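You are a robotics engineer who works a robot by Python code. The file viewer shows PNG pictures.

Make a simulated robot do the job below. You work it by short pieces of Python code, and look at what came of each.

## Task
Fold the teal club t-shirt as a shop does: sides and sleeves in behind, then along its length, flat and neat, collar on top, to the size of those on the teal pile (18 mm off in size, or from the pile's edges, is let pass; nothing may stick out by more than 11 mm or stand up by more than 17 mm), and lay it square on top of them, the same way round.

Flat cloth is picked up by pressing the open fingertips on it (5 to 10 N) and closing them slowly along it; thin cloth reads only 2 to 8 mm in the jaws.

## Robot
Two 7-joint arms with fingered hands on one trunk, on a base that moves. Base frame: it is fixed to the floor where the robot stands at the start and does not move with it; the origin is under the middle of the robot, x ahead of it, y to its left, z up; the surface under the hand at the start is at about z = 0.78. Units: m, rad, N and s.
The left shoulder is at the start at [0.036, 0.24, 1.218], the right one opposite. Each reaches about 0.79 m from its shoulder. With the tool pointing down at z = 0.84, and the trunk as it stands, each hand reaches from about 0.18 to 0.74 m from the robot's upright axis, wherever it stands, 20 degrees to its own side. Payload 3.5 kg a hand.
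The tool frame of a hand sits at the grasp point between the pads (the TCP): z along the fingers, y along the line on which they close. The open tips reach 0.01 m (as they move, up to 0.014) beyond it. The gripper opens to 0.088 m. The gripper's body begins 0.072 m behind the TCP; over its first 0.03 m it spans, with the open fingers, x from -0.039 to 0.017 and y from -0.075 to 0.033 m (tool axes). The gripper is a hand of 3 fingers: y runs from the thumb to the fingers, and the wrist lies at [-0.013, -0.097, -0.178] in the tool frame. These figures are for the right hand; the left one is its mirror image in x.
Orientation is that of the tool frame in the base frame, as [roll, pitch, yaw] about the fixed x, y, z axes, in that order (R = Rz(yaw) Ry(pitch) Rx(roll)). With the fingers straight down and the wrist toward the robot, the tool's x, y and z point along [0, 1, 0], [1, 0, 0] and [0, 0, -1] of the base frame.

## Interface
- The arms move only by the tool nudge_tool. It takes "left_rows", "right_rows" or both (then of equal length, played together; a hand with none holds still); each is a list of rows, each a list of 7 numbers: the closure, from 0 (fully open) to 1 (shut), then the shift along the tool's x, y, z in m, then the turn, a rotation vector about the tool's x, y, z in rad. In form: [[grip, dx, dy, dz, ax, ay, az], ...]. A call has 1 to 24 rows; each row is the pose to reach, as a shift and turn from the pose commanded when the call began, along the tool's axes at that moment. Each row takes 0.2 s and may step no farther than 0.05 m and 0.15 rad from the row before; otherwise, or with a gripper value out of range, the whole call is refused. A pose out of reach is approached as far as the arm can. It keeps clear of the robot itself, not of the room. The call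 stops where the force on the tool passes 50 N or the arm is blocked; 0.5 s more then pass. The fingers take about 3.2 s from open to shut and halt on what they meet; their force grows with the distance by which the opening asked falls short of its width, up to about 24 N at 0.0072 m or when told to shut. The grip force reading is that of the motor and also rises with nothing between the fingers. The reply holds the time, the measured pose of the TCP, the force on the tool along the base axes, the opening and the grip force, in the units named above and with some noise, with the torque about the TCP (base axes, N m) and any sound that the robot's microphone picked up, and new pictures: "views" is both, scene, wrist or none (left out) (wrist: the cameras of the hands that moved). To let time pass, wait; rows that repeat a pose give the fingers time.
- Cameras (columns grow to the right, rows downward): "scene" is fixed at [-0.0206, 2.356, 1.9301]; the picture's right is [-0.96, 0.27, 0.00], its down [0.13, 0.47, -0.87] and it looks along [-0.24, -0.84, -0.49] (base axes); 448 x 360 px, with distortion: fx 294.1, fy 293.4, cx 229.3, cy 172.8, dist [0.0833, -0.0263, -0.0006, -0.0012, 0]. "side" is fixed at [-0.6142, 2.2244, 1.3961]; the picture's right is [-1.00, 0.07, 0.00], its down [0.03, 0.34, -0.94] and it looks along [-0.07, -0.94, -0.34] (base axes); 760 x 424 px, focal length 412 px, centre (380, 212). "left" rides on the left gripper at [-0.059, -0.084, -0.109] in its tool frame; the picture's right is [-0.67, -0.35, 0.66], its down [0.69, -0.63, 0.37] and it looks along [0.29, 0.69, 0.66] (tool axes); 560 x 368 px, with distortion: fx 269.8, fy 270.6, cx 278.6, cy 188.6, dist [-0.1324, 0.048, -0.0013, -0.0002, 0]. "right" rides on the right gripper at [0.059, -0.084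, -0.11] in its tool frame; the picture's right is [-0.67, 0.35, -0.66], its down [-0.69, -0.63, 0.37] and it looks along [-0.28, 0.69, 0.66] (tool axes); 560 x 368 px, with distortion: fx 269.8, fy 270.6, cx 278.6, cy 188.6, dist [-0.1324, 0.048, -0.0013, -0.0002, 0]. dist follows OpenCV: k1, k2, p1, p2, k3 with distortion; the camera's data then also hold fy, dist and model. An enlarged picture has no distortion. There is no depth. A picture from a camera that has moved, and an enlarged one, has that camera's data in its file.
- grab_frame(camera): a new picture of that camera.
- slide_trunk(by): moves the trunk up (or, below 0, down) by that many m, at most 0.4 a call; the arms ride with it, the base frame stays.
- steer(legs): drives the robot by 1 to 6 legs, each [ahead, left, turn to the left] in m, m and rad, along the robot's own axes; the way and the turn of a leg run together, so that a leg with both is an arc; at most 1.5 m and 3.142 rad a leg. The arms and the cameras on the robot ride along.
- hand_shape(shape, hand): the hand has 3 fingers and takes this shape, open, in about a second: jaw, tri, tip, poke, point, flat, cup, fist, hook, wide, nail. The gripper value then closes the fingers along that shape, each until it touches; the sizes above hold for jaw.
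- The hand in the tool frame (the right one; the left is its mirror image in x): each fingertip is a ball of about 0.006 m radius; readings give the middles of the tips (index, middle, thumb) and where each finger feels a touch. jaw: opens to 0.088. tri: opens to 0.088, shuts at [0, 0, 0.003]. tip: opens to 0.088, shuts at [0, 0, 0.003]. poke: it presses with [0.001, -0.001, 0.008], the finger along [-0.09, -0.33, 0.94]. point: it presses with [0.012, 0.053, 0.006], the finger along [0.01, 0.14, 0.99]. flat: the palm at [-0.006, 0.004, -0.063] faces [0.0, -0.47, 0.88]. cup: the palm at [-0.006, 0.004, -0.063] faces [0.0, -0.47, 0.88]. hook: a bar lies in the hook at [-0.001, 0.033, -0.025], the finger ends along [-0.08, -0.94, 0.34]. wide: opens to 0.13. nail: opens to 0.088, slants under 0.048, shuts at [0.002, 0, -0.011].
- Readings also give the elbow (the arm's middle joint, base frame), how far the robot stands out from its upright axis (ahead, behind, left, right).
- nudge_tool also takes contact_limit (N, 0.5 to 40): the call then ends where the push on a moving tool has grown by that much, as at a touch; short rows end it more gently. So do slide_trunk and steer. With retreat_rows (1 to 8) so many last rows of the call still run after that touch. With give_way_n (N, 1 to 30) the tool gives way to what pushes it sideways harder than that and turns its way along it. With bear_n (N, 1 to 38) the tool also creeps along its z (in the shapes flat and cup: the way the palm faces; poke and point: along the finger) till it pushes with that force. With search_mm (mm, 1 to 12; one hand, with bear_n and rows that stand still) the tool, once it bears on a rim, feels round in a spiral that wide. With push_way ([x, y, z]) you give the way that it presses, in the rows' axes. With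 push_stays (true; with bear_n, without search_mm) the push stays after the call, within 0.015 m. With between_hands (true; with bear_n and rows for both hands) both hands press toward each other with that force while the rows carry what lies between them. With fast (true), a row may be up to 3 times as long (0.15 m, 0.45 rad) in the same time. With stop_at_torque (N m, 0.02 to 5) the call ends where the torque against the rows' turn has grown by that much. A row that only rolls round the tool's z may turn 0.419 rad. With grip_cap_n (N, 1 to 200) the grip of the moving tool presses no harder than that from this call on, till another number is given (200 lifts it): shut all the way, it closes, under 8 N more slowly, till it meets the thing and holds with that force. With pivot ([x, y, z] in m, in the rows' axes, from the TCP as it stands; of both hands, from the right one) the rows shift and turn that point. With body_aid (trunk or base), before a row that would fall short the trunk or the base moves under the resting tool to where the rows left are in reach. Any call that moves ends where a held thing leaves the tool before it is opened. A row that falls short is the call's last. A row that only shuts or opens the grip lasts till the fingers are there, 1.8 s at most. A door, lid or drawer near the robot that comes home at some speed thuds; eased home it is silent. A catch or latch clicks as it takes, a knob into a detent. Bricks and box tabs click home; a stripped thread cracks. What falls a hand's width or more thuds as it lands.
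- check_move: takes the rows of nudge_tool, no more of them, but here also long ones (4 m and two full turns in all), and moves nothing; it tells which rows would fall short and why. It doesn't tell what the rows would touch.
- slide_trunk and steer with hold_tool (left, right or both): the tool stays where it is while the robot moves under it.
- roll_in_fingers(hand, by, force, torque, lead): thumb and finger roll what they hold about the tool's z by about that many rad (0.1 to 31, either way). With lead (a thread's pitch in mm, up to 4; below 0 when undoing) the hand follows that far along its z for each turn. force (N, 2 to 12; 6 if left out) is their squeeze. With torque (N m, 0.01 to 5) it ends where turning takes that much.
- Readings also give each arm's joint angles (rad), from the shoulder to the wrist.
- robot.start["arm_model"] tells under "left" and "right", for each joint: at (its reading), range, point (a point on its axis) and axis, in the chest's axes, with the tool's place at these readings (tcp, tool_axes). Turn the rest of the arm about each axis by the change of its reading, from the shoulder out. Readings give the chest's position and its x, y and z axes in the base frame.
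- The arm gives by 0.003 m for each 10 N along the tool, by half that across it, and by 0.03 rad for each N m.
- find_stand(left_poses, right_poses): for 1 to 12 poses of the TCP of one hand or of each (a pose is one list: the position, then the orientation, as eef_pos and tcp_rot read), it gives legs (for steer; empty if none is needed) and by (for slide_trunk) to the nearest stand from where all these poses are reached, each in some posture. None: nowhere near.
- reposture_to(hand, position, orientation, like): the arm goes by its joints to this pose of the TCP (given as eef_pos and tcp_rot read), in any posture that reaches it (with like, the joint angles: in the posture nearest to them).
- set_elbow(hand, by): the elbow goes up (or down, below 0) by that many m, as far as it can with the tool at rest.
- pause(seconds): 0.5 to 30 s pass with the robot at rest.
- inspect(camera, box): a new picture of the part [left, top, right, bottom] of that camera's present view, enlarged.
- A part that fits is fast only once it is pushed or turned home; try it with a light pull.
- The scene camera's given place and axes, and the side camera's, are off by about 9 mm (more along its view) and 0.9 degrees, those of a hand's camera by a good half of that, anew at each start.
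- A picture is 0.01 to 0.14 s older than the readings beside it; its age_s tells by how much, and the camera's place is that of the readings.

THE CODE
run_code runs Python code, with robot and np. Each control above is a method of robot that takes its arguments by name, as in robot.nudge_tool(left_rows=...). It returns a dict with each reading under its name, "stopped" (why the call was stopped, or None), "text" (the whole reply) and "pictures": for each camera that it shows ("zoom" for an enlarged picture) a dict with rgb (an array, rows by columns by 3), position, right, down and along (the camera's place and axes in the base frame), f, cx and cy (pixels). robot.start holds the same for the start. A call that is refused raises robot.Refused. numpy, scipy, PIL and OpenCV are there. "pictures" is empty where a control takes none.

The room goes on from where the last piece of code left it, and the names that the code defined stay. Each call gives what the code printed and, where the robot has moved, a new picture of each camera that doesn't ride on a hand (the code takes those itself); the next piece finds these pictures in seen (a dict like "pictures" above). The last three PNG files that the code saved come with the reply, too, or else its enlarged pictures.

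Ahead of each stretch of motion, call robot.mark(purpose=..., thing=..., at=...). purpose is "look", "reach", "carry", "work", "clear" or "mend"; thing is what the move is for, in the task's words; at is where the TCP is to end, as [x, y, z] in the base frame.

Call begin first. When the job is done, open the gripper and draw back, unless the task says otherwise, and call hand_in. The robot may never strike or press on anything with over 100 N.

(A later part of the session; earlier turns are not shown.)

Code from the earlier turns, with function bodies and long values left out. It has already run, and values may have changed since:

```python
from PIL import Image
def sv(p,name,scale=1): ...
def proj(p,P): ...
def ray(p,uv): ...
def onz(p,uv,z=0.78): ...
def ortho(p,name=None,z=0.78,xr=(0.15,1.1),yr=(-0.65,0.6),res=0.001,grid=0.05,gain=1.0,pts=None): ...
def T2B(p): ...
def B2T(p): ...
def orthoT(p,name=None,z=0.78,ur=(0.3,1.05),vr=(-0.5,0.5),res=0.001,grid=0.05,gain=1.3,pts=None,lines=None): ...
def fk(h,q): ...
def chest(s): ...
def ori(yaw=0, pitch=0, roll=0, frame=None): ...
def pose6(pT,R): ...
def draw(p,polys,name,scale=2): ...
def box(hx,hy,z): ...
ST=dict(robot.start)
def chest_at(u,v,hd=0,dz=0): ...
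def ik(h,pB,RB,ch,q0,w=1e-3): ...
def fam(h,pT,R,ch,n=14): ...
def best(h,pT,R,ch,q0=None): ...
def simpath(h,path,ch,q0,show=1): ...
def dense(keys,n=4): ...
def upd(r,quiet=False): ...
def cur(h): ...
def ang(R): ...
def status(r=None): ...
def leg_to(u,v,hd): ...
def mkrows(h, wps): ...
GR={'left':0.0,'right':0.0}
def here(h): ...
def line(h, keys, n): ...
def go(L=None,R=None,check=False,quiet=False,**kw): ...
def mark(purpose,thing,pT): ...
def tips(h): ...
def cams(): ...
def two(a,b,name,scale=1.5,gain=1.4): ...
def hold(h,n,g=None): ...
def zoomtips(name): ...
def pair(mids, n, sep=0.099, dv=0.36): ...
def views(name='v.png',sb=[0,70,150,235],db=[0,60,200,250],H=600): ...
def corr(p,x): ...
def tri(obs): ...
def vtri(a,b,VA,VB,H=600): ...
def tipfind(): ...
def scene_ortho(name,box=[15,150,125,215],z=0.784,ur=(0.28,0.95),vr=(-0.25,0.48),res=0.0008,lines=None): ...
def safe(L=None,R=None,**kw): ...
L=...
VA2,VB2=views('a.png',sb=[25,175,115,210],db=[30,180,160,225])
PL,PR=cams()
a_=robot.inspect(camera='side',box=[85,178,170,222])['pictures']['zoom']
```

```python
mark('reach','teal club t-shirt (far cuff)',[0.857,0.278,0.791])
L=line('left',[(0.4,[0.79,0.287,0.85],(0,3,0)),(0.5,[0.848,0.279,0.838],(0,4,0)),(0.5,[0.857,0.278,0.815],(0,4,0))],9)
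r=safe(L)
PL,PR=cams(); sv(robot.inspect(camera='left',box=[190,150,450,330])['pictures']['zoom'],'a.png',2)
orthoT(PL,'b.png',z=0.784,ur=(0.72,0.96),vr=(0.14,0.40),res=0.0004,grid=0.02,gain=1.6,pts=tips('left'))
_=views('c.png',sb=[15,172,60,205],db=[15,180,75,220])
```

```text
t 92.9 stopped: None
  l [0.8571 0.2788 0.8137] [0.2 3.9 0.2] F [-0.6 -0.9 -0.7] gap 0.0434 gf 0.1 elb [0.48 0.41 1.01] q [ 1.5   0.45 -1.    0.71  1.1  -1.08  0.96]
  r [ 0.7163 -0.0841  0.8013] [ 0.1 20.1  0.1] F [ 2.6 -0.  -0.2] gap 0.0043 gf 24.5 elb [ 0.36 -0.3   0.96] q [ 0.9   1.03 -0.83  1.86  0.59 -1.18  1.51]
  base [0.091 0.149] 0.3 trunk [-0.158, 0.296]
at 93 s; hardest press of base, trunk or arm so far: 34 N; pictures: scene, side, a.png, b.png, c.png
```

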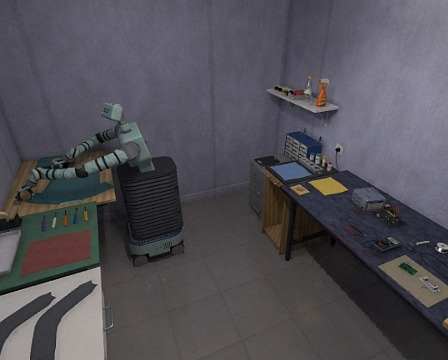

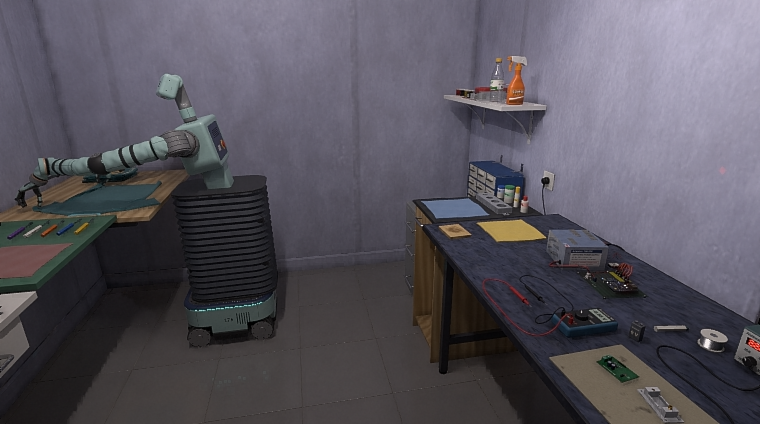

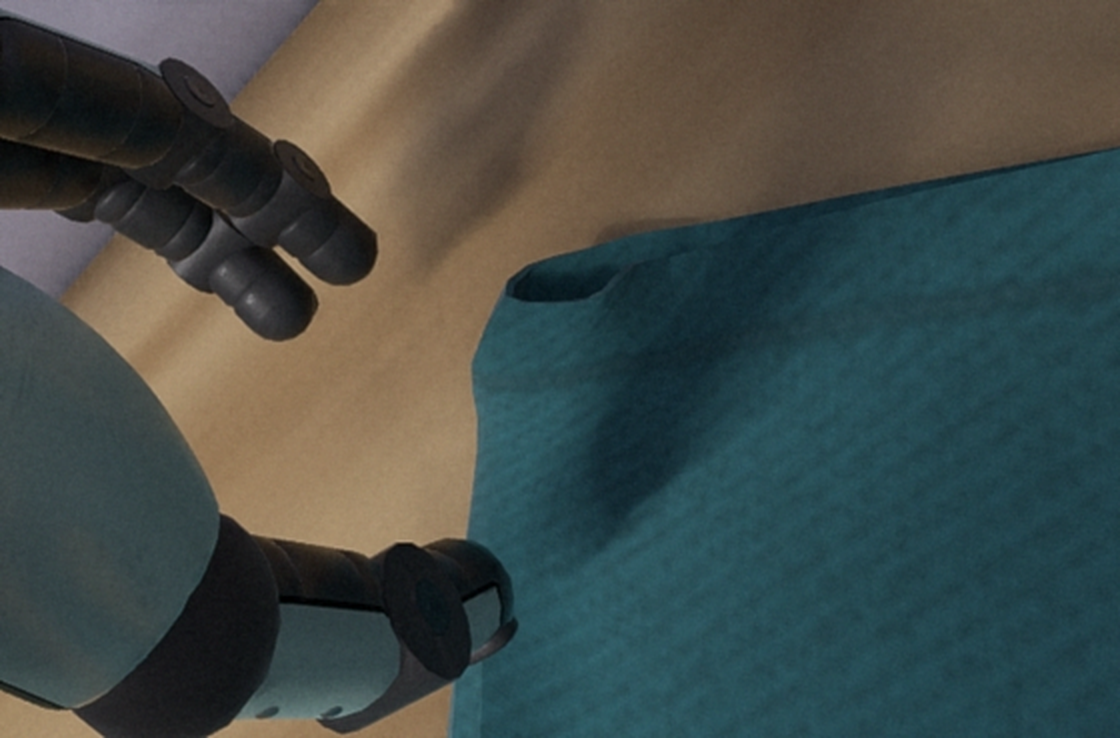

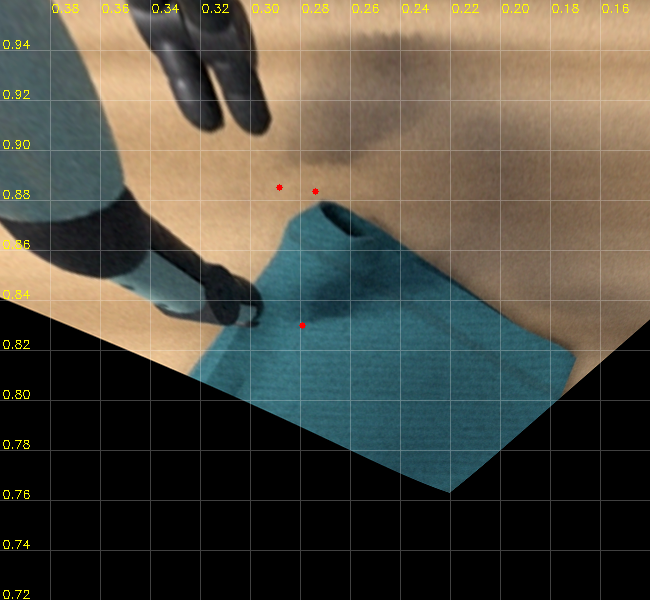

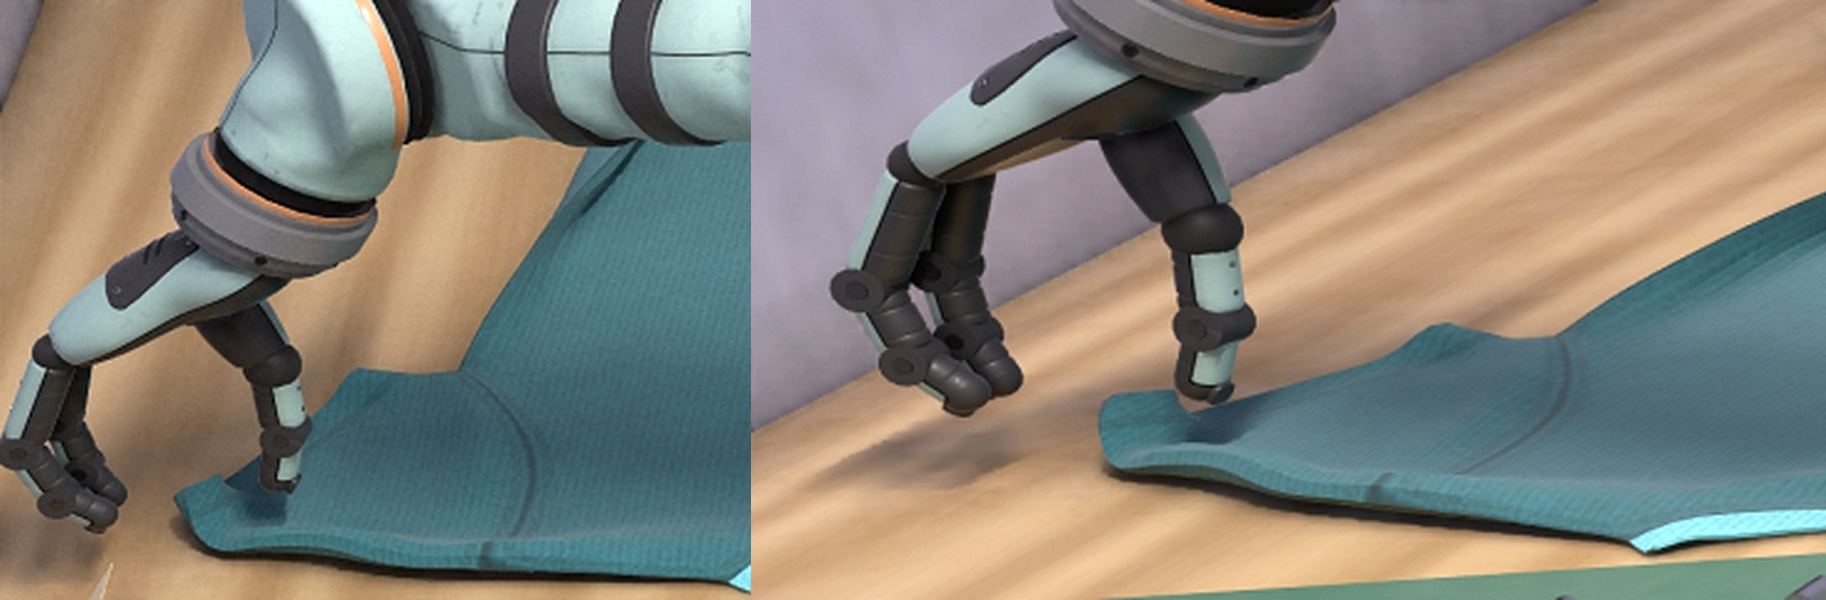

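```python
L=line('left',[(0.5,[0.8555,0.268,0.805],(0,3,0)),(0.5,[0.854,0.266,0.7955],(0,2,0))],3)
r=safe(L,quiet=True)
def pinch(hs,g0,shift={},n=9,force=6):
    a={}
    for h in hs:
        sh=np.array(shift.get(h,(0,0,0)),float); R0=cur(h)[1]; d=R0.T@T2B(sh)
        rows=[[g0[h],0,0,0,0,0,0]]*3
        for t in np.linspace(0,1,n+1)[1:]: rows.append([float(g0[h]+(1-g0[h])*t),float(d[0]*t),float(d[1]*t),float(d[2]*t),0,0,0])
        rows+= [list(rows[-1])]*2
        a[h+'_rows']=rows; GR[h]=1.0
    return upd(robot.nudge_tool(**a,bear_n=force))
r=pinch(['left'],{'left':0.5},{'left':(-0.012,0,0)},force=5)
print(tips('left').round(4))
sv(robot.inspect(camera='left',box=[190,150,450,330])['pictures']['zoom'],'a.png',2)
_=views('c.png',sb=[15,172,60,205],db=[15,180,75,220])
```

```text
t 97.3 stopped: None
  l [0.8413 0.2637 0.7897] [-0.4  2.1 -0.3] F [ 1.  -1.3  5.6] gap 0.0046 gf 24.5 elb [0.48 0.41 1.  ] q [ 1.46  0.43 -1.    0.74  1.08 -1.09  1.  ]
  r [ 0.7157 -0.0845  0.8015] [ 0.1 20.1  0.1] F [ 2.5 -0.  -0.2] gap 0.0043 gf 24.1 elb [ 0.36 -0.3   0.96] q [ 0.9   1.03 -0.83  1.85  0.59 -1.18  1.51]
  base [0.091 0.149] 0.3 trunk [-0.158, 0.296]
[[0.848  0.2589 0.7868]
 [0.8478 0.273  0.7881]
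 [0.8409 0.2634 0.7904]]
at 97 s; hardest press of base, trunk or arm so far: 34 N; pictures: scene, side, a.png, c.png
```

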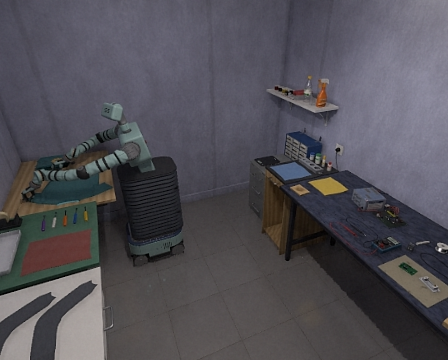

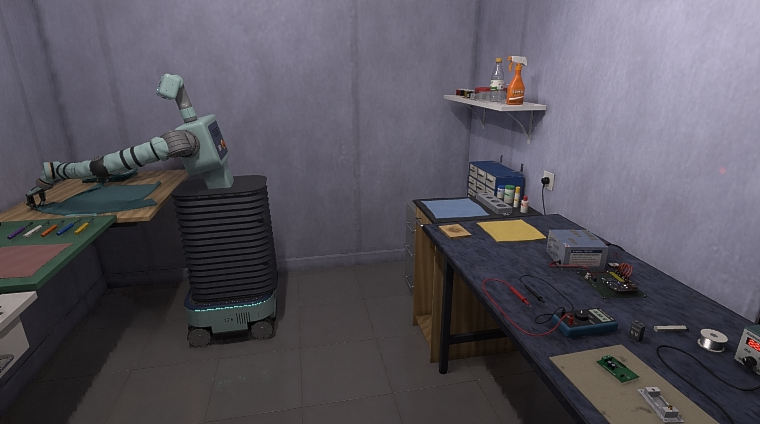

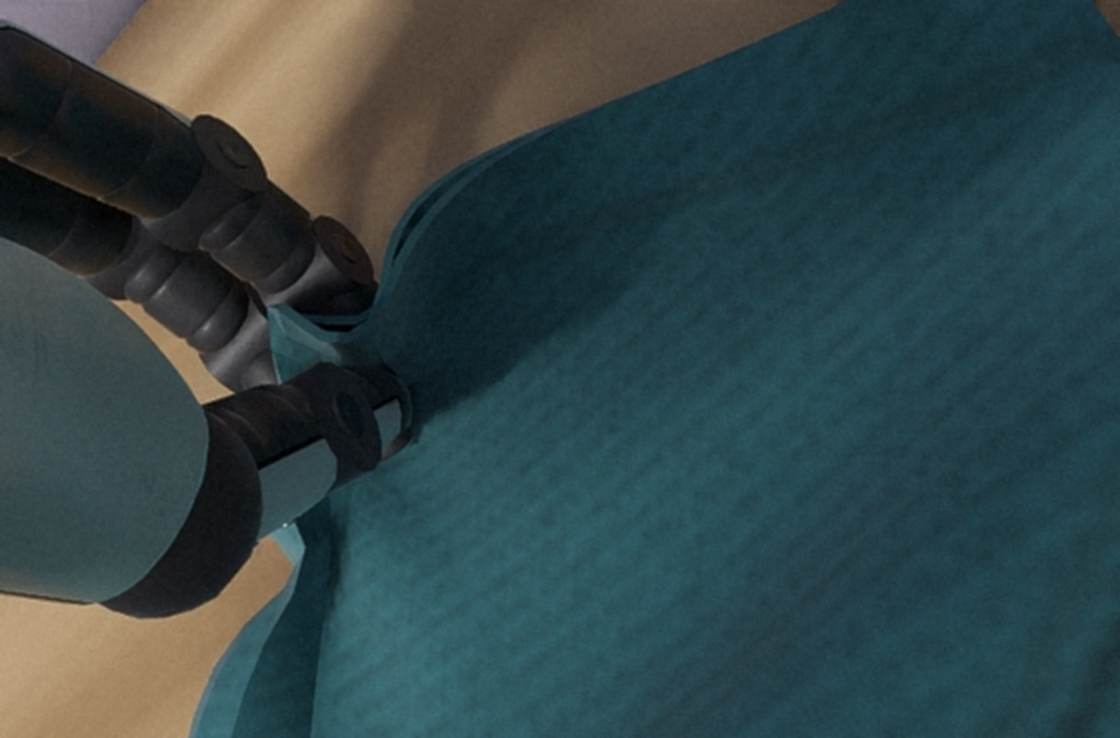

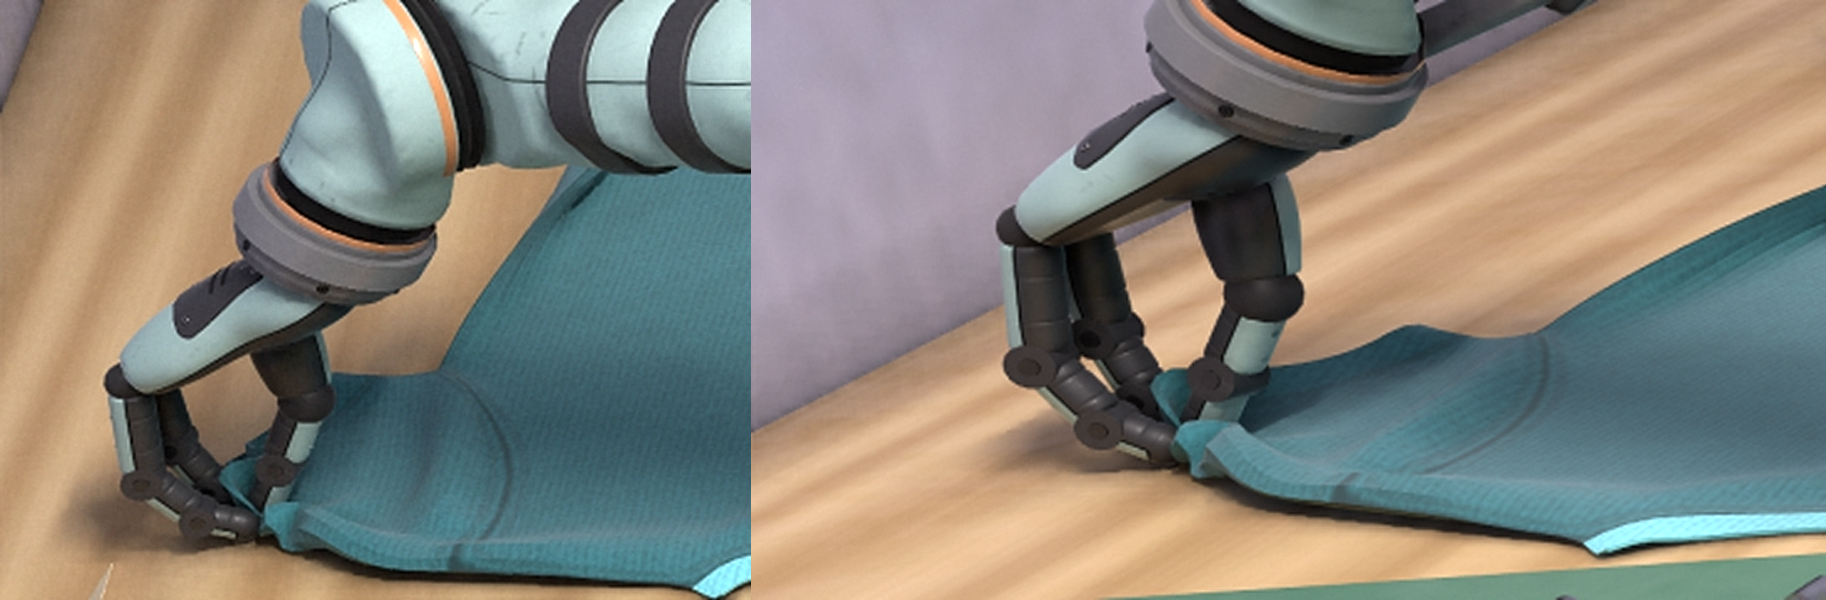

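```python
mark('work','teal club t-shirt (fold the far side in)',[0.563,0.269,0.803])
n=16; L=[];R=[]
pl0=here('left')[0]; pr0=here('right')[0]
for i in range(1,n+1):
    t=i/n; t=0.5*t+0.5*(3*t*t-2*t**3); th=np.pi*t
    uc_=(pl0[0]+0.563)/2; rr=(pl0[0]-0.563)/2
    L.append((1,[uc_+rr*np.cos(th),pl0[1]+(0.269-pl0[1])*t,pl0[2]+(0.803-pl0[2])*t+0.112*np.sin(th)],(0,2+8*np.sin(th)-2*t,0)))
    ur_=(pr0[0]+0.669)/2; r2=(pr0[0]-0.669)/2
    R.append((1,[ur_+r2*np.cos(th),pr0[1]+0.001*t,pr0[2]+(0.801-pr0[2])*t+0.018*np.sin(th)],(0,20-18*t,0)))
r=safe(L,R)
PL,PR=cams(); two(PL,PR,'c.png')
VA2,VB2=views('a.png',sb=[35,160,115,210],db=[40,170,165,225])
SP=scene_ortho('b.png',z=0.787)
```

```text
t 101.6 stopped: None
  l [0.5637 0.27   0.8012] [ 0.1 -0.1  0.2] F [-0.2 -1.2 -0.4] gap 0.0019 gf 23.0 elb [0.41 0.56 0.97] q [ 1.13  0.92 -1.07  2.23  1.18 -1.92  2.06]
  r [ 0.6685 -0.0821  0.8016] [-0.2  1.9 -0.1] F [0.9 1.6 0.4] gap 0.0043 gf 23.8 elb [ 0.37 -0.31  0.98] q [ 1.    1.1  -0.84  1.91  1.09 -1.43  1.47]
  base [0.091 0.149] 0.3 trunk [-0.158, 0.296]
at 102 s; hardest press of base, trunk or arm so far: 34 N; pictures: scene, side, c.png, a.png, b.png
```

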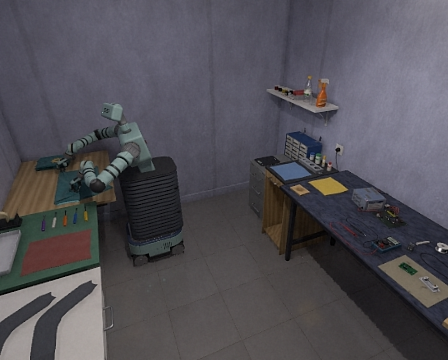

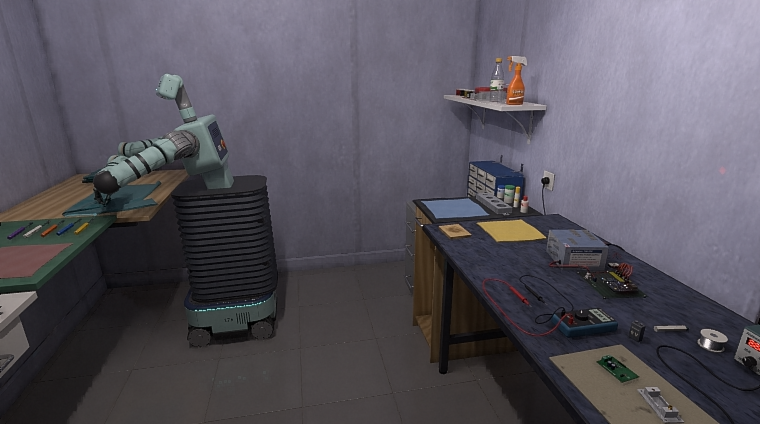

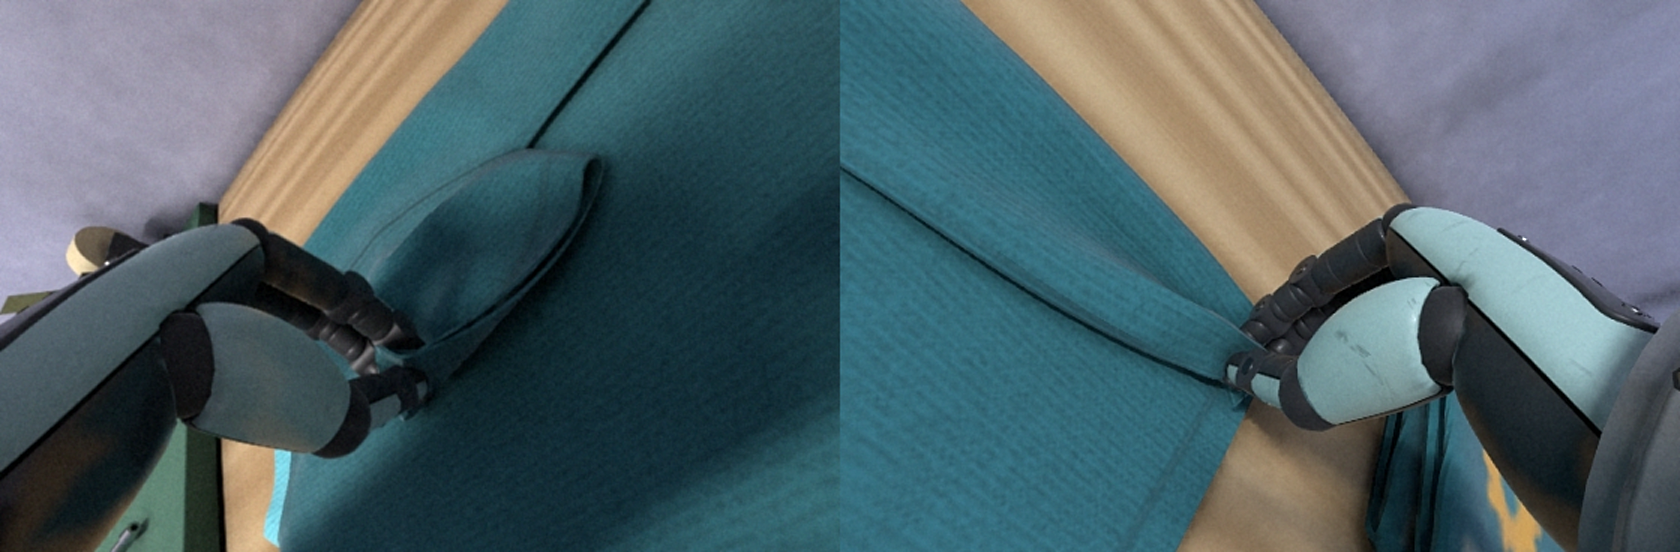

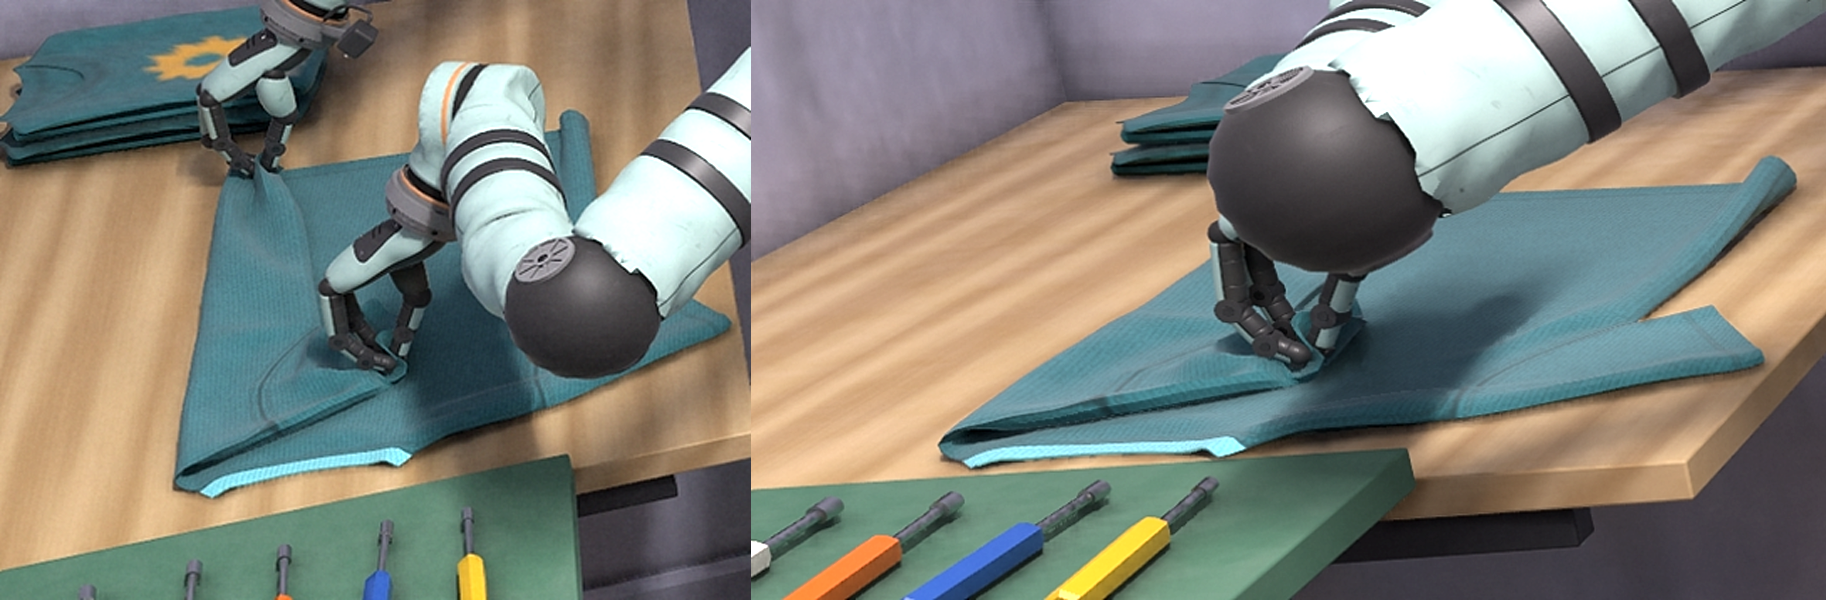

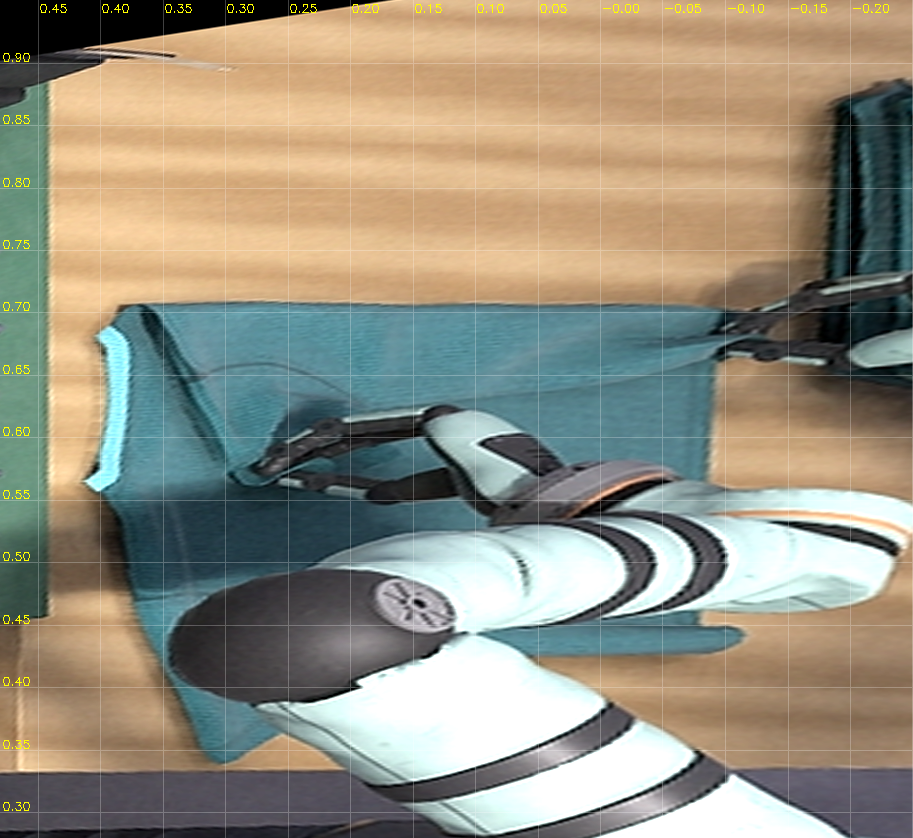

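```python
SP=scene_ortho('a.png',box=[50,175,115,208],z=0.786,ur=(0.30,0.76),vr=(0.15,0.46),res=0.0005)
orthoT(PL,'b.png',z=0.788,ur=(0.45,0.78),vr=(0.05,0.45),res=0.0005,grid=0.02,gain=1.8,pts=tips('left'))
orthoT(PR,'c.png',z=0.788,ur=(0.55,0.78),vr=(-0.15,0.2),res=0.0005,grid=0.02,gain=1.4,pts=tips('right'))
```

```text
at 102 s; hardest press of base, trunk or arm so far: 34 N; pictures: a.png, b.png, c.png
```

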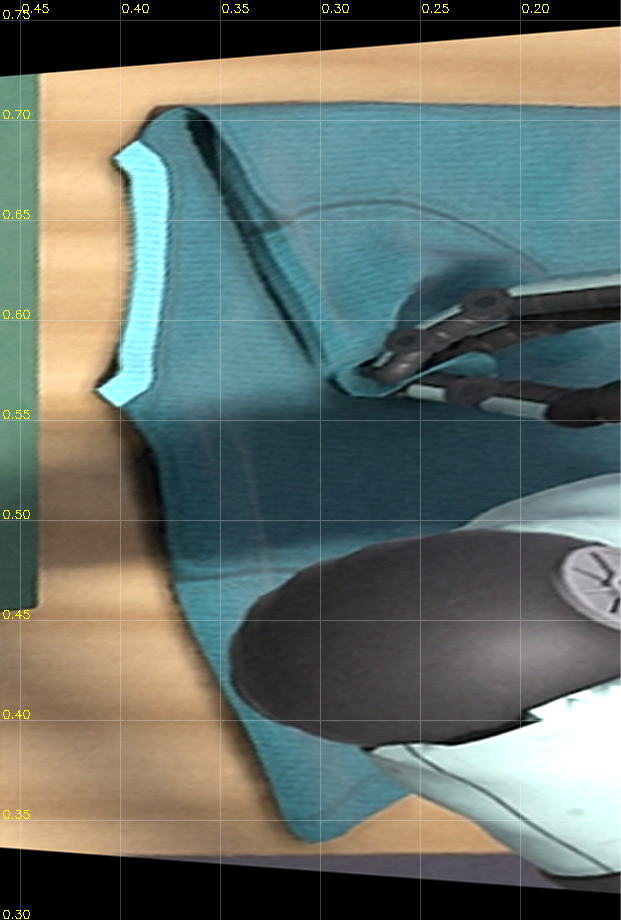

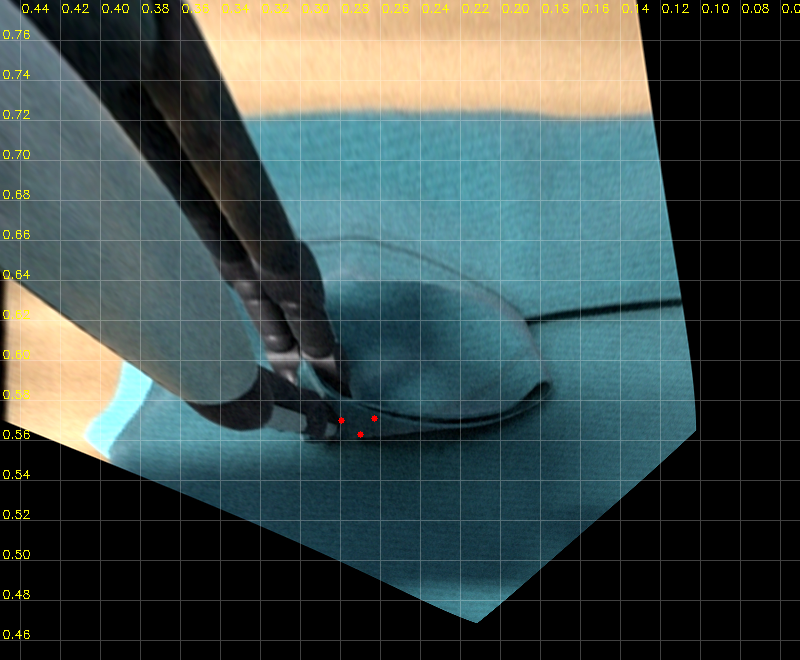

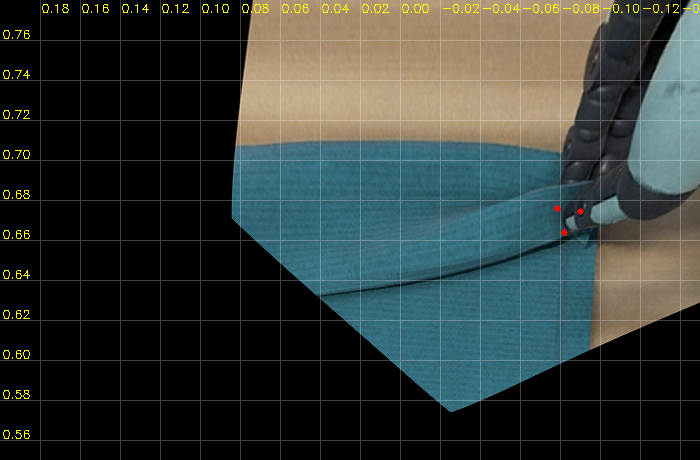

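```python
mark('work','teal club t-shirt (set the far fold parallel)',[0.586,0.277,0.802])
L=line('left',[(1,[0.60,0.271,0.845],(0,3,0)),(1,[0.66,0.273,0.875],(0,6,0)),(1,[0.695,0.274,0.882],(0,7,0))],6)
L+=[(1,p,(0,a,0)) for p,a in [([0.685,0.2745,0.882],6),([0.66,0.275,0.872],5),([0.633,0.276,0.855],3),([0.61,0.2765,0.835],2),([0.594,0.277,0.815],1),([0.586,0.277,0.802],0)]]
r=safe(L)
PL,PR=cams()
SP=scene_ortho('a.png',box=[35,160,115,210],z=0.787,ur=(0.30,0.78),vr=(-0.15,0.46),res=0.0006)
orthoT(PL,'b.png',z=0.788,ur=(0.45,0.78),vr=(0.05,0.45),res=0.0005,grid=0.02,gain=1.8,pts=tips('left'))
```

```text
t 104.5 stopped: None
  l [0.5858 0.2766 0.8008] [ 0.3 -0.1 -0.1] F [ 0.9 -1.6 -0.6] gap 0.0019 gf 23.9 elb [0.41 0.57 0.97] q [ 1.13  0.92 -1.04  2.16  1.16 -1.83  1.97]
  r [ 0.6686 -0.0822  0.8016] [-0.2  1.9 -0.1] F [1.  1.6 0.2] gap 0.0043 gf 24.4 elb [ 0.37 -0.31  0.98] q [ 1.    1.1  -0.84  1.91  1.09 -1.43  1.47]
  base [0.091 0.149] 0.3 trunk [-0.158, 0.296]
at 105 s; hardest press of base, trunk or arm so far: 34 N; pictures: scene, side, a.png, b.png
```

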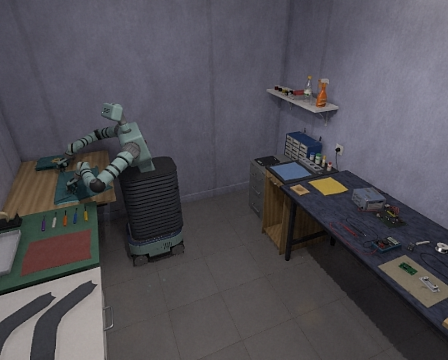

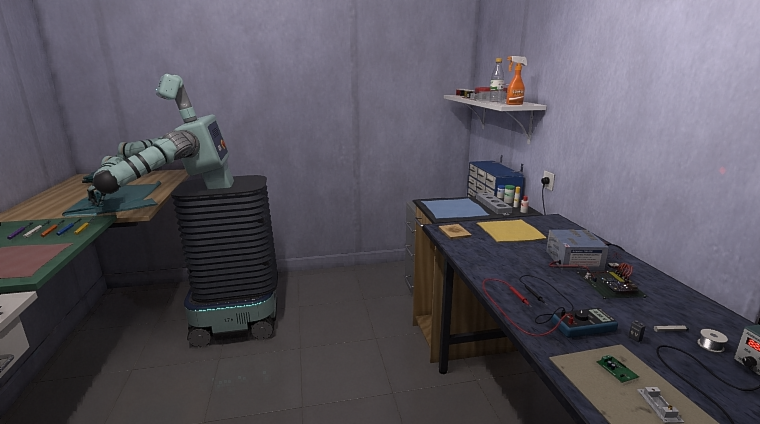

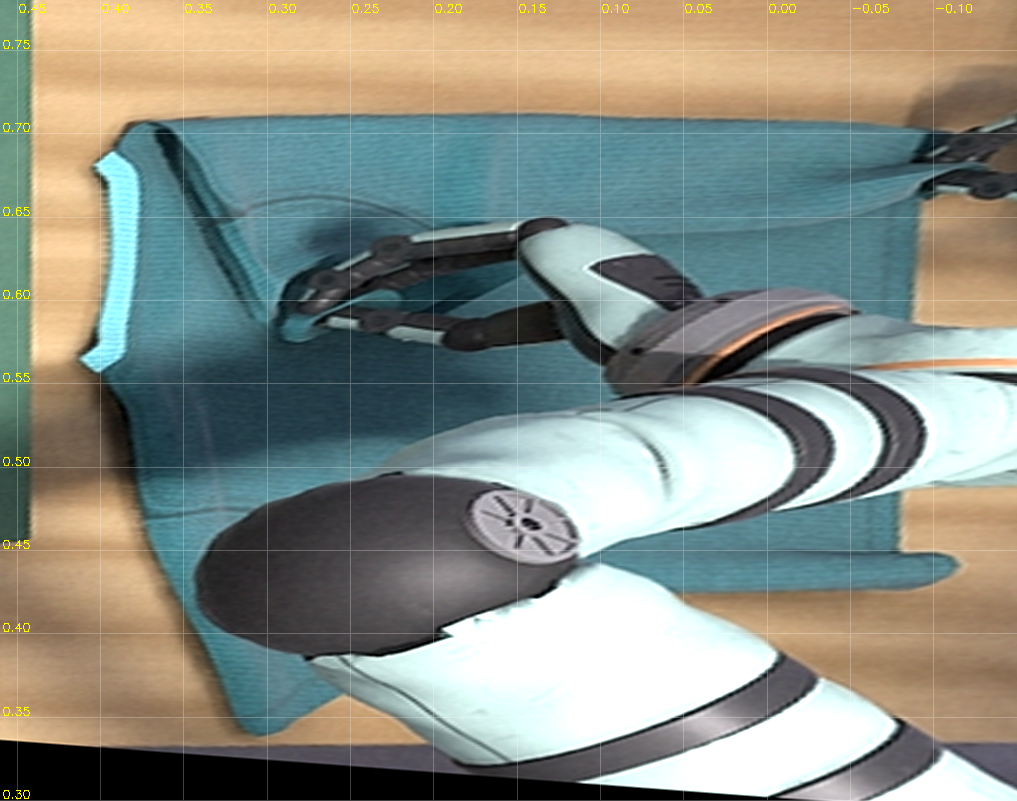

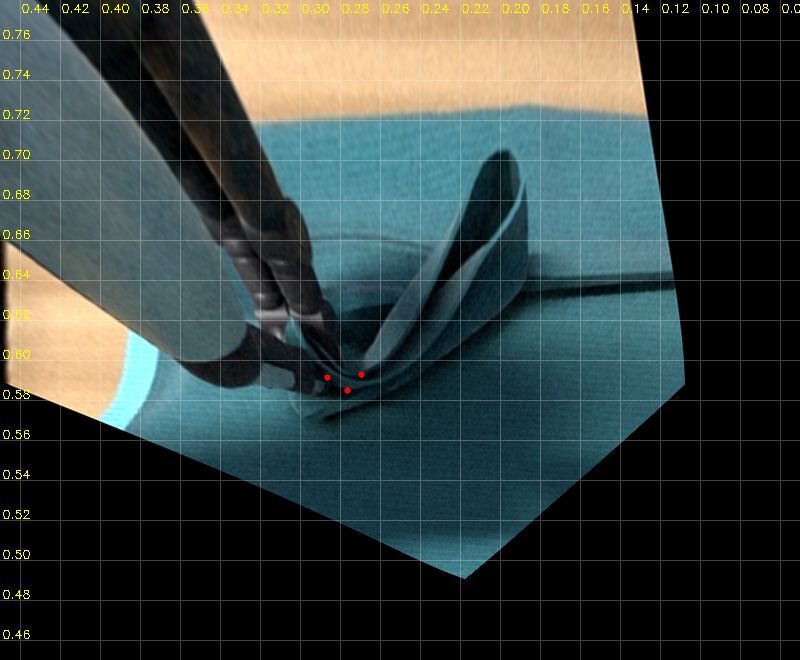

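```python
mark('clear','teal club t-shirt (lay the far sleeve and hem corner flat)',[0.49,0.27,0.84])
L=[(1,[0.577,0.274,0.802],(0,0,0)),(1,[0.568,0.272,0.802],(0,-1,0)),(1,[0.565,0.271,0.801],(0,-2,0))]
R=[(1,[0.668,-0.082,0.801],(0,1,0)),(1,[0.667,-0.082,0.8005],(0,0,0)),(1,[0.666,-0.082,0.800],(0,-1,0))]
for t in np.linspace(0,1,6)[1:]:
    L.append((1-0.45*t,[0.565-0.019*t,0.271,0.801+0.002*t],(0,-2-6*t,0)))
    R.append((1-0.45*t,[0.666-0.019*t,-0.082,0.800+0.002*t],(0,-1-6*t,0)))
for t in np.linspace(0,1,6)[1:]:
    L.append((0.55,[0.546-0.058*t,0.271+0.008*t,0.803],(0,-8-2*t,0)))
    R.append((0.55,[0.647-0.055*t,-0.082+0.003*t,0.802],(0,-7,0)))
for dz,du in((0.012,0.0),(0.035,0.008),(0.055,0.02)):
    L.append((0.55,[0.488+du,0.279,0.803+dz],(0,-10,0)))
    R.append((0.55,[0.590-du*0.5,-0.079,0.802+dz],(0,-6,0)))
r=safe(L,R)
PL,PR=cams(); two(PL,PR,'c.png')
VA2,VB2=views('a.png',sb=[35,160,115,210],db=[40,170,165,225])
SP=scene_ortho('b.png',box=[35,160,115,210],z=0.787,ur=(0.30,0.78),vr=(-0.15,0.46),res=0.0006)
```

```text
t 108.3 stopped: None
  l [0.5082 0.2797 0.8587] [ -0.2 -10.   -0. ] F [ 0.  -3.8 -1.4] gap 0.039 gf 0.1 elb [0.42 0.58 1.03] q [ 1.3   1.04 -1.03  2.39  1.65 -2.04  2.22]
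  r [ 0.5795 -0.0788  0.8566] [ 0.1 -6.1 -0.1] F [1.3 0.4 0. ] gap 0.0387 gf 0.0 elb [ 0.35 -0.34  1.04] q [ 1.06  1.3  -0.82  2.22  1.46 -1.66  1.68]
  base [0.091 0.149] 0.3 trunk [-0.158, 0.296]
at 108 s; hardest press of base, trunk or arm so far: 34 N; pictures: scene, side, c.png, a.png, b.png
```

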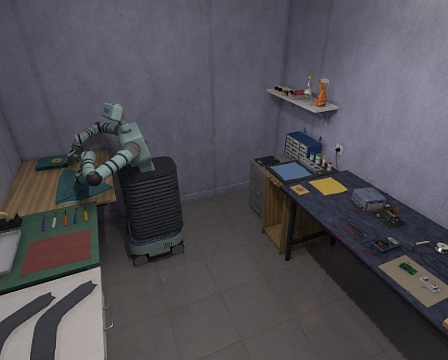

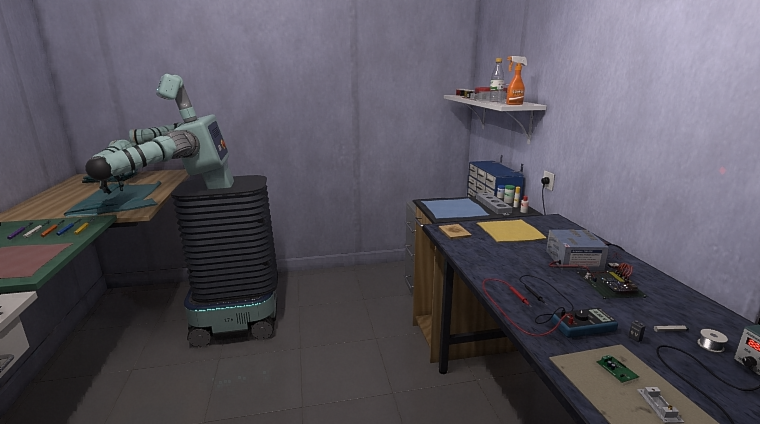

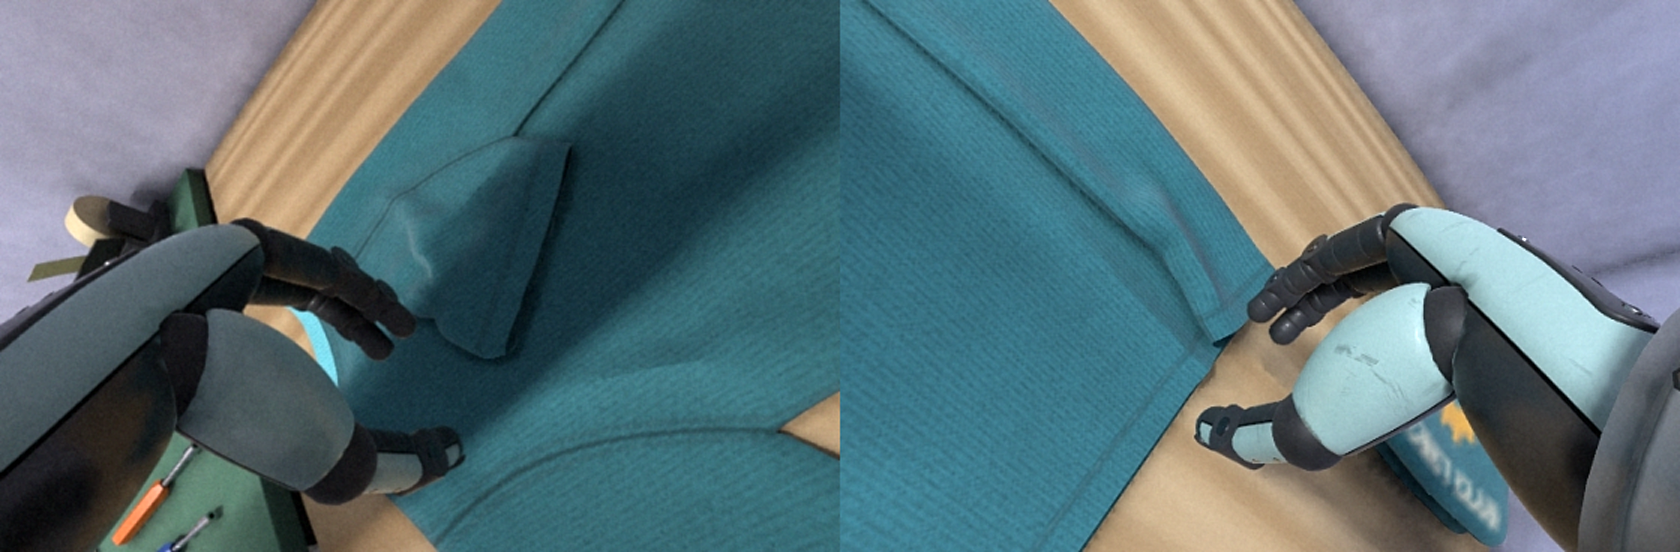

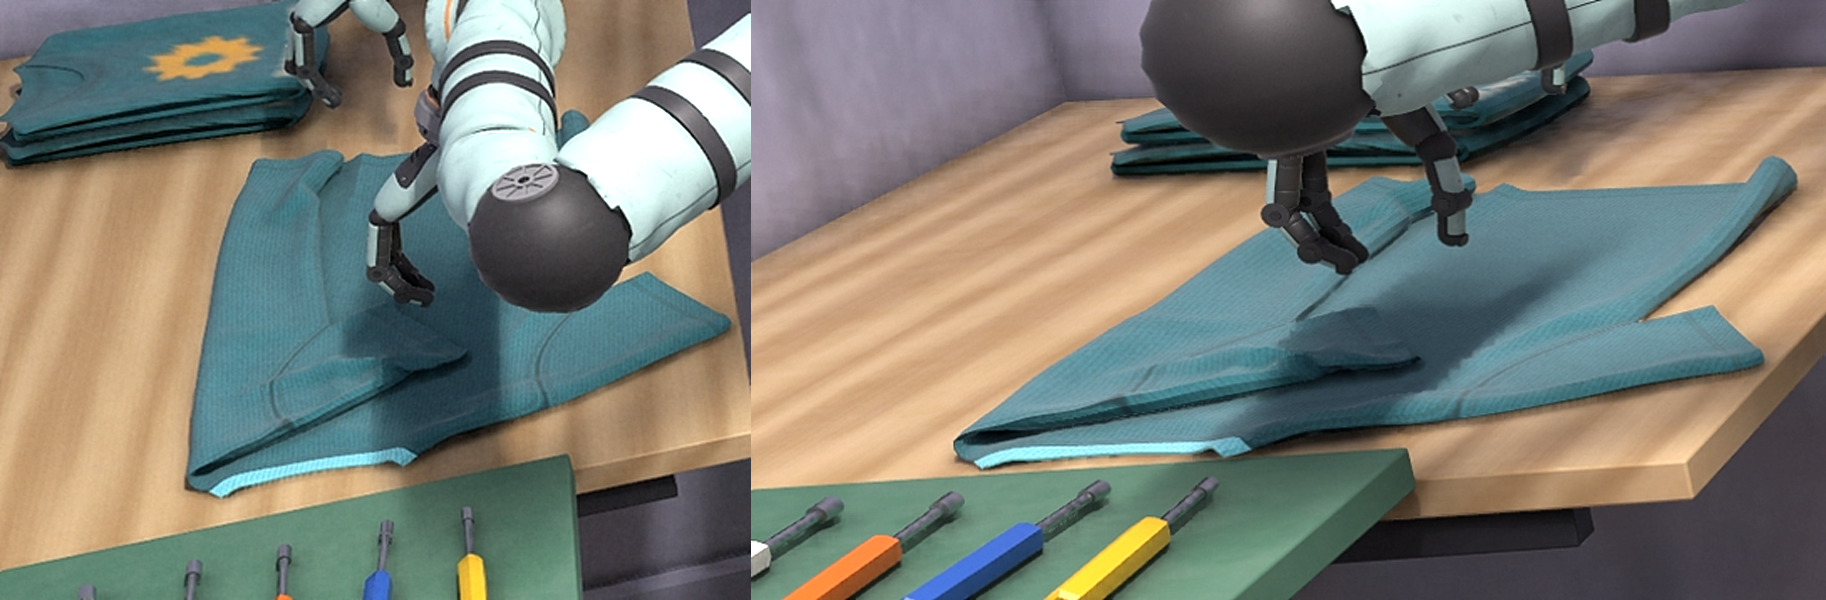

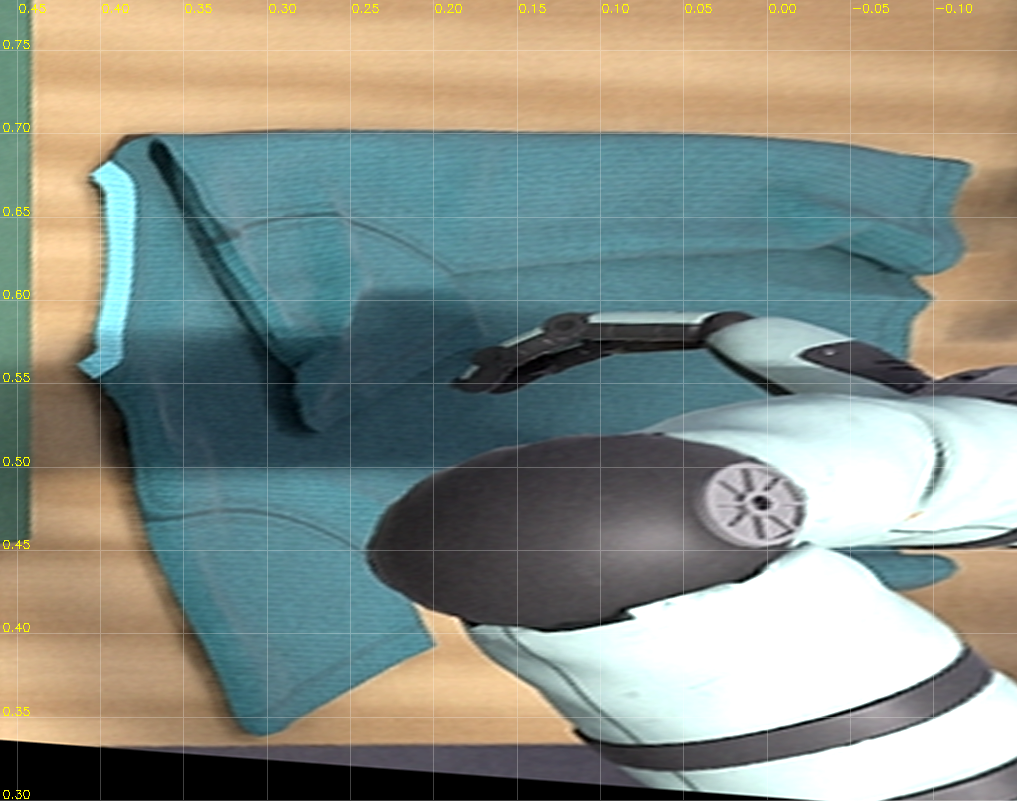

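```python
mark('reach','teal club t-shirt (near cuff and near hem corner)',[0.372,0.30,0.791])
r=upd(robot.steer(legs=[leg_to(0.02,0.175,0)]))
assert not r['stopped']
r=upd(robot.slide_trunk(by=0.085))
print(r['chest position'],r['chest axes'])
PL,PR=cams(); two(PL,PR,'c.png')
iL=orthoT(PL,None,z=0.786,ur=(0.30,0.78),vr=(-0.15,0.46),res=0.0006,grid=0.02,gain=1.6); Image.fromarray(iL).save('a.png')
iR=orthoT(PR,None,z=0.786,ur=(0.30,0.78),vr=(-0.15,0.46),res=0.0006,grid=0.02,gain=1.4); Image.fromarray(iR).save('b.png')
```

```text
t 109.9 stopped: None
  l [0.4375 0.3011 0.8585] [ -0.6 -10.   -0. ] F [ 0.6 -3.4 -0.1] gap 0.039 gf 0.1 elb [0.35 0.6  1.03] q [ 1.3   1.04 -1.03  2.39  1.65 -2.04  2.22]
  r [ 0.5062 -0.0575  0.8562] [-0.3 -6.2 -0.1] F [1.6 1.7 0.4] gap 0.0387 gf 0.1 elb [ 0.28 -0.32  1.04] q [ 1.06  1.3  -0.82  2.22  1.46 -1.66  1.67]
  base [0.018 0.173] -0.4 trunk [-0.158, 0.296]
t 111.5 stopped: None
  l [0.4372 0.301  0.9424] [ -0.5 -10.1   0.2] F [ 0.2 -2.8 -2.3] gap 0.039 gf 0.0 elb [0.32 0.6  1.17] q [ 1.41  1.05 -1.31  2.26  1.53 -1.72  2.08]
  r [ 0.5066 -0.0577  0.9399] [-0.3 -6.4 -0.1] F [ 1.  -0.4  0. ] gap 0.0387 gf 0.1 elb [ 0.26 -0.3   1.13] q [ 1.05  1.22 -0.95  2.07  1.42 -1.57  1.59]
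  base [0.018 0.173] -0.4 trunk [-0.243, 0.211]
[0.0045, 0.1754, 1.1669] [[0.9852, 0.1201, -0.1219], [-0.121, 0.9927, 0.0004], [0.1211, 0.0144, 0.9925]]
at 111 s; hardest press of base, trunk or arm so far: 34 N; pictures: scene, side, c.png, a.png, b.png
```

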